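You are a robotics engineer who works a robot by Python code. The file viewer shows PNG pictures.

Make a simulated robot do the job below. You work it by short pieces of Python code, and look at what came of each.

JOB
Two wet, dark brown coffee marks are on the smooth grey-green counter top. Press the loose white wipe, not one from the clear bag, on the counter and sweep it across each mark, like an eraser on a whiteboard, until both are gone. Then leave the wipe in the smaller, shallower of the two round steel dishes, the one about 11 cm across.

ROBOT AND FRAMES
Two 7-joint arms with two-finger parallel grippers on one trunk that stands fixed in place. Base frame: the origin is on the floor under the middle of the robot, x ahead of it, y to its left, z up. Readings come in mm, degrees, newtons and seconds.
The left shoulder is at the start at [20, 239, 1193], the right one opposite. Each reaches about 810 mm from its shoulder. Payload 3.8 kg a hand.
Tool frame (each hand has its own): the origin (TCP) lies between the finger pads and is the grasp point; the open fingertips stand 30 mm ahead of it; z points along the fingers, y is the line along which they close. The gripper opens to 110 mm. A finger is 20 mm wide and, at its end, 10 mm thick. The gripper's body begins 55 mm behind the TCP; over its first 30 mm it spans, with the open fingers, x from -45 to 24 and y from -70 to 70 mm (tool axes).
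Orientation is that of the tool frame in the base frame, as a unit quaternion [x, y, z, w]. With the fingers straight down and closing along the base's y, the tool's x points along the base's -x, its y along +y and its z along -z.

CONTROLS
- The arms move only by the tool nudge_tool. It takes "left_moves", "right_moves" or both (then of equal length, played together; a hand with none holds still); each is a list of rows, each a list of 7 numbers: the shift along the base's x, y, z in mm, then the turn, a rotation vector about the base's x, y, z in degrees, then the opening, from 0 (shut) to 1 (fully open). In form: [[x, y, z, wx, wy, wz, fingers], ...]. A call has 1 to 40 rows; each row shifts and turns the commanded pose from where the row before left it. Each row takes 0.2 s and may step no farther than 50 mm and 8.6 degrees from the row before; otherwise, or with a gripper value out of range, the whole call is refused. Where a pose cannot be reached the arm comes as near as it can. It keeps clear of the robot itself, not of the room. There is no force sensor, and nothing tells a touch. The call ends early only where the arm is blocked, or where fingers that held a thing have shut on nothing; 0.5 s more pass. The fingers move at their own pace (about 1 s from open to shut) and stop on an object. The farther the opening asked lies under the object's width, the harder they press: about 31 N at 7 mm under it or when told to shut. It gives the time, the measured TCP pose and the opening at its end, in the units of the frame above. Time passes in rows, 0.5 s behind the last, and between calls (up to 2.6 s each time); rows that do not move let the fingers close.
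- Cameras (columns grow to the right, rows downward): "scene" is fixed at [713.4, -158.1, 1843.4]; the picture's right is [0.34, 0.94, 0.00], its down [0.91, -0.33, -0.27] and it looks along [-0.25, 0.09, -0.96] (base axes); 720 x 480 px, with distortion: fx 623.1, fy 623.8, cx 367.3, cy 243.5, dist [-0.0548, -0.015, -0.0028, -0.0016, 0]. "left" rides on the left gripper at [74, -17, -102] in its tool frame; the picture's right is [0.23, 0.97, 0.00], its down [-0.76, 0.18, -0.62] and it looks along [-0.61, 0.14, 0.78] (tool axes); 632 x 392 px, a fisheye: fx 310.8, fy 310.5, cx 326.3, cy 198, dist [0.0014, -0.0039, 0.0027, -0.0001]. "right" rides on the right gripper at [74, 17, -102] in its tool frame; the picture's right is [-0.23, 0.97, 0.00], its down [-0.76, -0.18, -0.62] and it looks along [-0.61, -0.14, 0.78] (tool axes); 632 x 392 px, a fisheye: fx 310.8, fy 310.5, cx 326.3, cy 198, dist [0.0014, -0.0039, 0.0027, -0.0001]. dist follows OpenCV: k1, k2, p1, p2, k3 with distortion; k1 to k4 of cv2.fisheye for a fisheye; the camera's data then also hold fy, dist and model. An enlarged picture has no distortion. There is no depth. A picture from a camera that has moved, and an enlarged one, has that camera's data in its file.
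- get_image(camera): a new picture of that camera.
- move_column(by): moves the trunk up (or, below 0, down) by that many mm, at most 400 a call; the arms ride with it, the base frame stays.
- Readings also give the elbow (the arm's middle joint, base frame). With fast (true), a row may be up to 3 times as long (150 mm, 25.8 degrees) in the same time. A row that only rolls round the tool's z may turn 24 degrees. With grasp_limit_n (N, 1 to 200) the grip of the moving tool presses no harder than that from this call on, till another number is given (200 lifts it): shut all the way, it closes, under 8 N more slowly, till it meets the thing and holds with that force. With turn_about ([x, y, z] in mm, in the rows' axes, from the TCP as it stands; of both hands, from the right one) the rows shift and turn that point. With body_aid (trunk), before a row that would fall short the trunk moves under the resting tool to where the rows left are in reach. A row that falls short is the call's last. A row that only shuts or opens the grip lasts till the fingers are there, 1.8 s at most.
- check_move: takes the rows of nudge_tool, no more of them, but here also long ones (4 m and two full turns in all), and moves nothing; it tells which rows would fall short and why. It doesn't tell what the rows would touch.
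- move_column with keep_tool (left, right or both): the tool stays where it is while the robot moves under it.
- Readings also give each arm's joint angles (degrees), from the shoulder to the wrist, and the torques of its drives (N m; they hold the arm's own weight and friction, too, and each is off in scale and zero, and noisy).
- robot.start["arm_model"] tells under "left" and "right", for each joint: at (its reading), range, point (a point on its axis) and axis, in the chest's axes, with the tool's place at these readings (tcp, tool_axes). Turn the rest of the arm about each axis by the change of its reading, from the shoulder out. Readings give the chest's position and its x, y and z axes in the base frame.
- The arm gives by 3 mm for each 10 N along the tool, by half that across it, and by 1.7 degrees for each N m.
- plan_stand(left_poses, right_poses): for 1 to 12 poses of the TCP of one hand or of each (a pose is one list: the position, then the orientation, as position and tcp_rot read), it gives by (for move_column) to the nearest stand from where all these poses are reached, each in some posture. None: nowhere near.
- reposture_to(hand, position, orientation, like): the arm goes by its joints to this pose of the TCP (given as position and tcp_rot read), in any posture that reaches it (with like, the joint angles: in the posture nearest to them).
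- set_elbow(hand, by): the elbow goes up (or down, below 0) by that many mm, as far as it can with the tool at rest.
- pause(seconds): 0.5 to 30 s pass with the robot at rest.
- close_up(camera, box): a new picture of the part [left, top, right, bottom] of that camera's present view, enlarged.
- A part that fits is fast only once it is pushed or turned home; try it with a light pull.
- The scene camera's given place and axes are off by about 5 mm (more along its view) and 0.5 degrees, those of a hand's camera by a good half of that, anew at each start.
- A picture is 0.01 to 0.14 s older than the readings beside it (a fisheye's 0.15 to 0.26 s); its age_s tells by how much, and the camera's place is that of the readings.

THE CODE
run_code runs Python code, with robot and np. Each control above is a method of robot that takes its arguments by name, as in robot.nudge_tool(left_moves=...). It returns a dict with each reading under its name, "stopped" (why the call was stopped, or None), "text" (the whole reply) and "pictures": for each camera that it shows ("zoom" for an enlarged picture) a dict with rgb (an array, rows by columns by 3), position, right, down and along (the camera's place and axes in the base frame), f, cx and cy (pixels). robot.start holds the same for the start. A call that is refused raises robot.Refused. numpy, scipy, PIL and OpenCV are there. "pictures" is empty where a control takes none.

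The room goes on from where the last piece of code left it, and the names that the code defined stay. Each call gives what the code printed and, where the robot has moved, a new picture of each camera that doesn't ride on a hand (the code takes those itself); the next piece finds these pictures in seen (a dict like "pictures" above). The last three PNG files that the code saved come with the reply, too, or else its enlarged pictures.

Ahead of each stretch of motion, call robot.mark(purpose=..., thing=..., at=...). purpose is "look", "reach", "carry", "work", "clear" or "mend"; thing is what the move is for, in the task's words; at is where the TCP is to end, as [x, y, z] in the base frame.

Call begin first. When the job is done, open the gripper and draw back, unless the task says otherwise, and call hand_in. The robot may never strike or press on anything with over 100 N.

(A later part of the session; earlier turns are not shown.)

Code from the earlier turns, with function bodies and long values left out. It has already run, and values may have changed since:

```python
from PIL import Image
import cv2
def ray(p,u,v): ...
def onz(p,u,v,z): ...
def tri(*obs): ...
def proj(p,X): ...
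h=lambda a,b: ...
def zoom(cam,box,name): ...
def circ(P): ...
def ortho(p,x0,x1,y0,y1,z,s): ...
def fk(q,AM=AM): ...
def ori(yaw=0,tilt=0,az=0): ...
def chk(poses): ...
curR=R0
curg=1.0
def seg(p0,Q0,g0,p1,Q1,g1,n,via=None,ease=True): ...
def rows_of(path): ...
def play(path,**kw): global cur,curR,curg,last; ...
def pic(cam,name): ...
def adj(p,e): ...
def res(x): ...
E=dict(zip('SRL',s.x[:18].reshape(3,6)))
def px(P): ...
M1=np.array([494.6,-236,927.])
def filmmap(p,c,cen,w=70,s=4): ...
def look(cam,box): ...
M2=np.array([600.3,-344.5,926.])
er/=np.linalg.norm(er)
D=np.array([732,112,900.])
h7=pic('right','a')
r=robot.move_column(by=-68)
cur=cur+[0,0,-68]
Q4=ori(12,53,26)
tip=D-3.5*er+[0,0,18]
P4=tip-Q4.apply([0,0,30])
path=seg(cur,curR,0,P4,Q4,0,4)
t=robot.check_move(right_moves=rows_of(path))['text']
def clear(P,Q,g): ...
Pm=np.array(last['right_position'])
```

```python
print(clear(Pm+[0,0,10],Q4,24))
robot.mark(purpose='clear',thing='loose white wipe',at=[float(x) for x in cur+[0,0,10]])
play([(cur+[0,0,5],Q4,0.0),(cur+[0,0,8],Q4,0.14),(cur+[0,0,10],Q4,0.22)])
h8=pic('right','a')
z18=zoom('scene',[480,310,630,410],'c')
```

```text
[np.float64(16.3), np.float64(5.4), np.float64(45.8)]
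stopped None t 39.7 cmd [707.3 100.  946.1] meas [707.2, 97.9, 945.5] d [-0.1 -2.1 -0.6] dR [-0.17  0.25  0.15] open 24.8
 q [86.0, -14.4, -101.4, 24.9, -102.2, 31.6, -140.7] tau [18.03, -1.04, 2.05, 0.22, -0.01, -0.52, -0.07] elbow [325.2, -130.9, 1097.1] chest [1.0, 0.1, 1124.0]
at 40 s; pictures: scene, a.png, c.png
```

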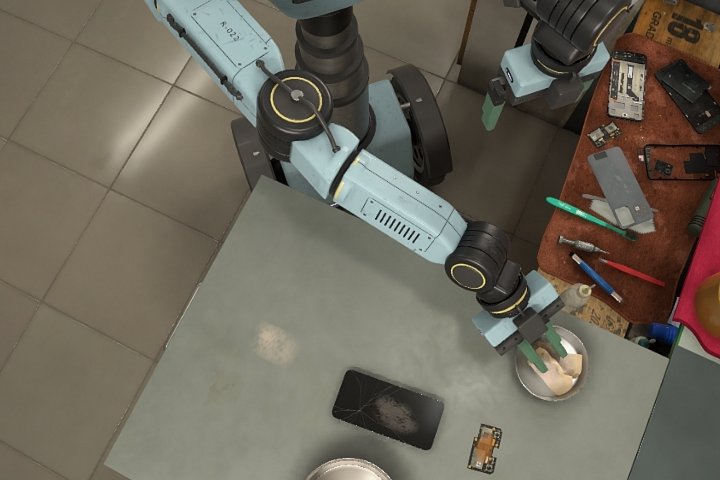

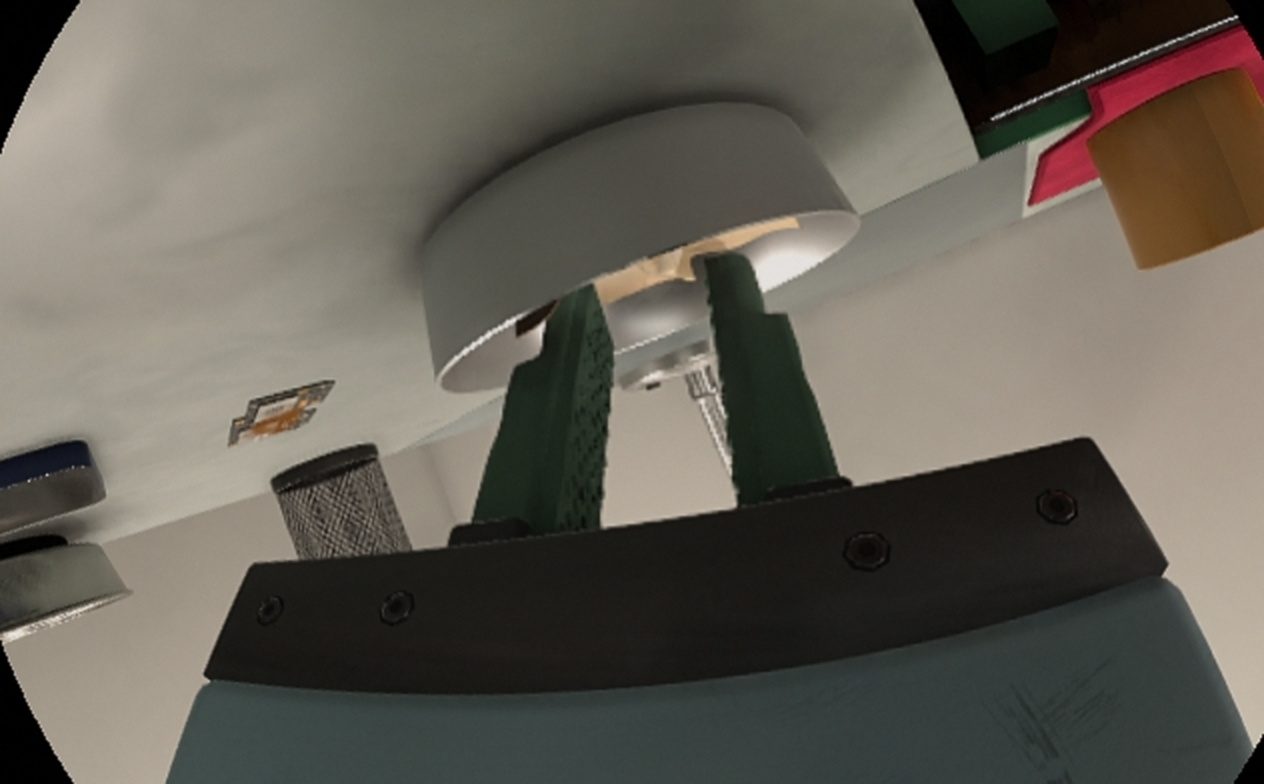

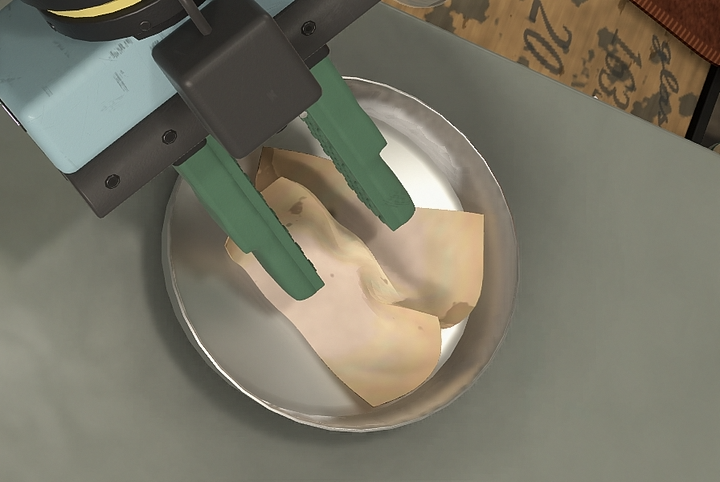

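```python
end=np.array([635,50,1055.])
path=seg(cur,curR,curg,end,Q4,curg,8,via=[cur+[-20,-10,60]])
path=[(p,Q,g) for (p,Q,_),g in zip(path,[.22,.22,.22,.35,.55,.75,.92,1.0])]
t=robot.check_move(right_moves=rows_of(path))['text'];print(t)
if 'every row' in t:
    robot.mark(purpose='clear',thing='smaller steel dish with the wipe',at=[float(x) for x in end])
    play(path)
z19=zoom('scene',[480,310,630,410],'a')
z20=zoom('scene',[150,240,450,440],'b')
o1=filmmap(look('scene',[210,230,350,360]),'S',M1);o2=filmmap(look('scene',[160,320,300,450]),'S',M2)
Image.fromarray(np.vstack([o1,o2])).save('o.png')
```

```text
every row is in reach
stopped None t 41.8 cmd [ 635.   50. 1055.] meas [634.6, 50.2, 1054.4] d [-0.4  0.2 -0.6] dR [-0.03 -0.07 -0.1 ] open 109.8
 q [104.8, 9.7, -104.7, 74.9, -115.5, 44.2, -108.7] tau [16.9, 0.5, 5.58, -0.88, -0.19, -0.26, -0.13] elbow [335.2, -265.8, 1202.5] chest [1.0, 0.2, 1124.0]
centre chroma 0.001
centre chroma 0.011
at 42 s; pictures: scene, a.png, b.png, o.png
```

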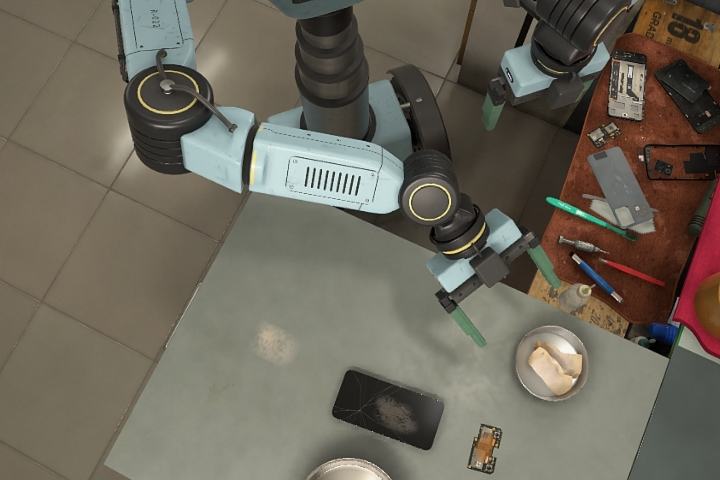

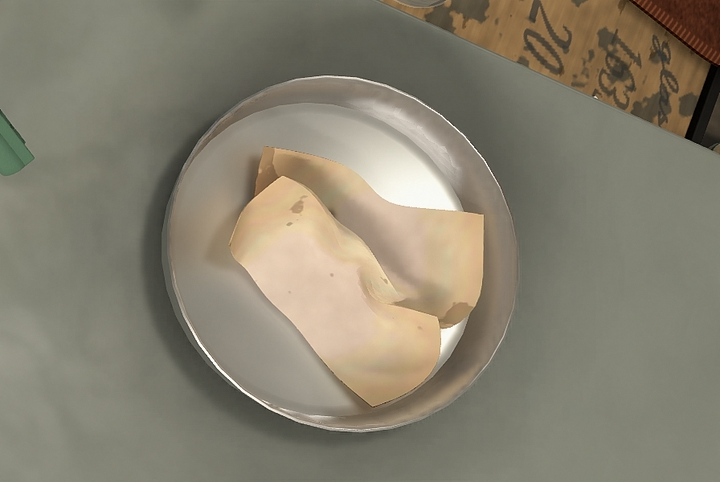

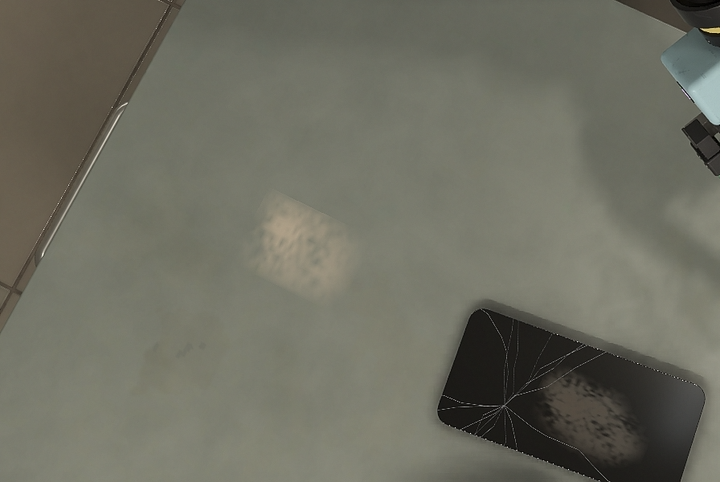

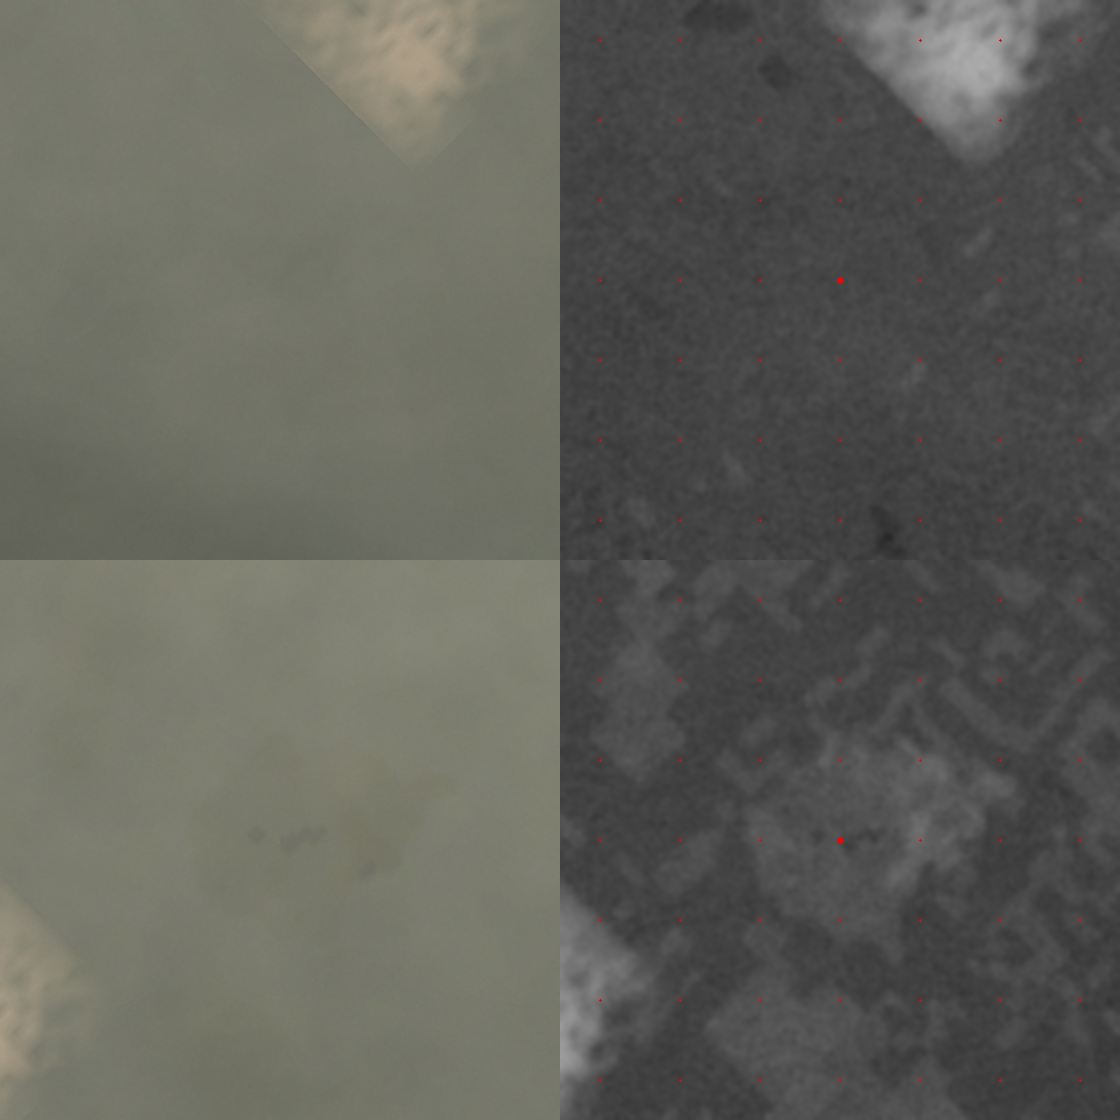

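```python
def lum(p,cen,w=45,s=6):
    o=ortho(adj(p,E['S']),cen[0]-w,cen[0]+w,cen[1]-w-10,cen[1]+w-10,899.5,s)
    f=cv2.GaussianBlur(o.astype('f4').mean(2),(0,0),1.5);k=f/cv2.GaussianBlur(f,(0,0),25)-1
    print('min contrast',k.min().round(3),'area mm2',(k<-0.018).sum()/s/s)
    return np.hstack([o,np.dstack([np.clip(128+k*2000,0,255).astype('u1')]*3)])
o1=lum(look('scene',[165,335,285,435]),M2)
robot.pause(seconds=15)
z21=zoom('scene',[165,335,285,435],'a');o2=lum(z21,M2)
Image.fromarray(np.vstack([o1,o2])).save('o.png')
```

```text
min contrast -0.049 area mm2 111.33333333333333
min contrast -0.068 area mm2 79.86111111111111
at 57 s; pictures: scene, a.png, o.png
```

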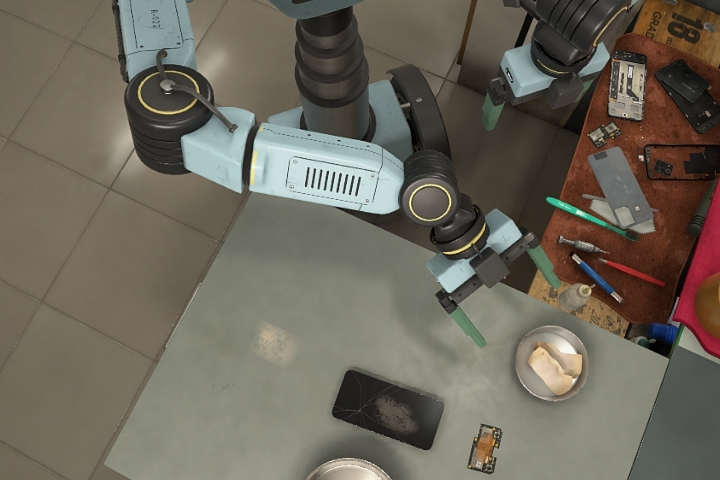

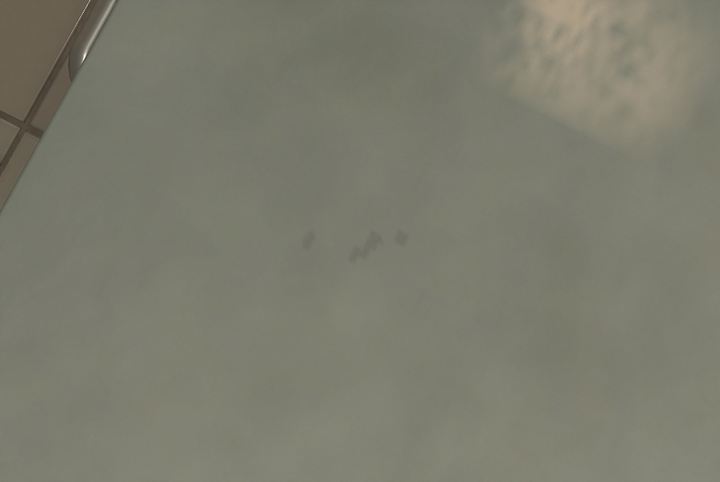

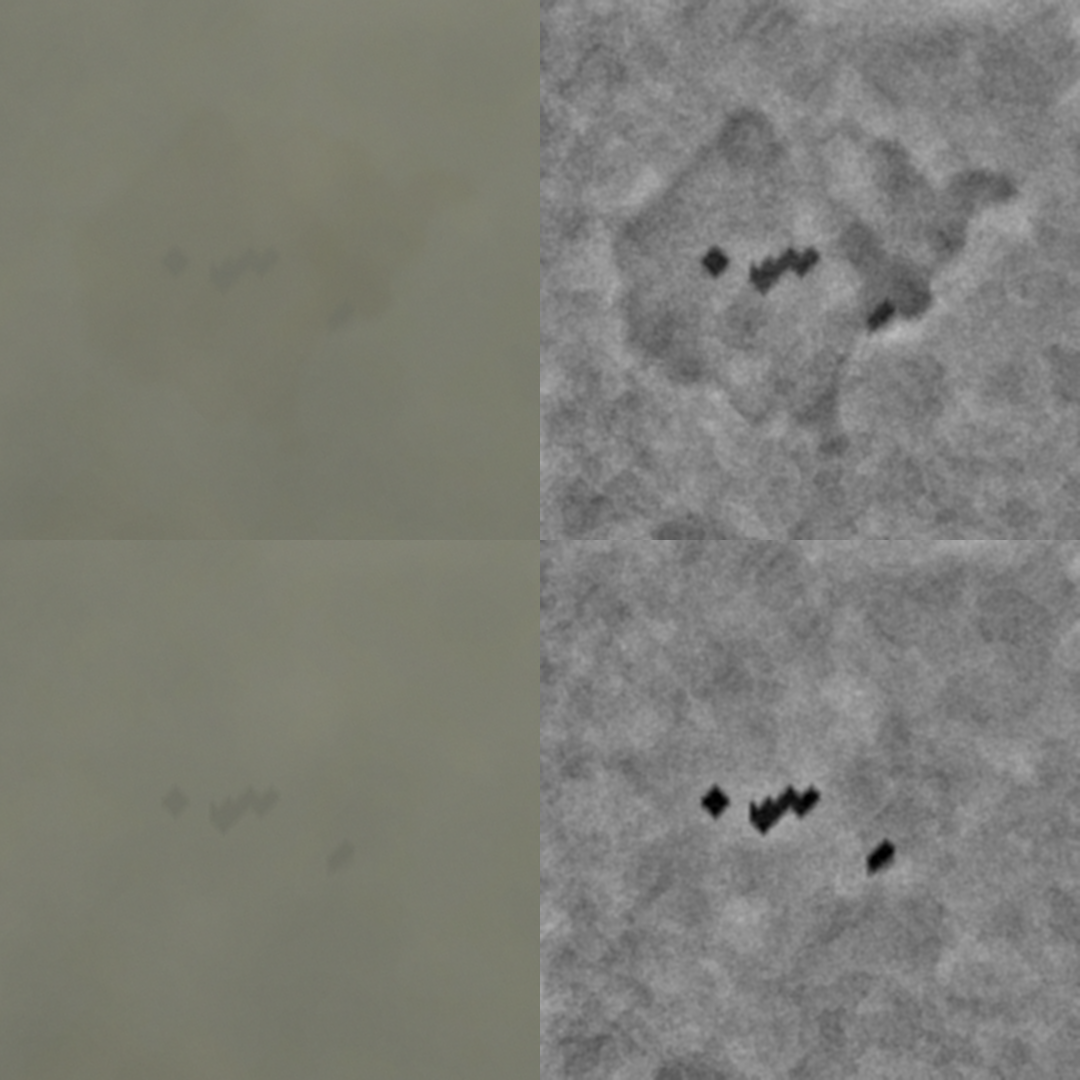

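Request:
hand_in()

```text
Handed in.
```

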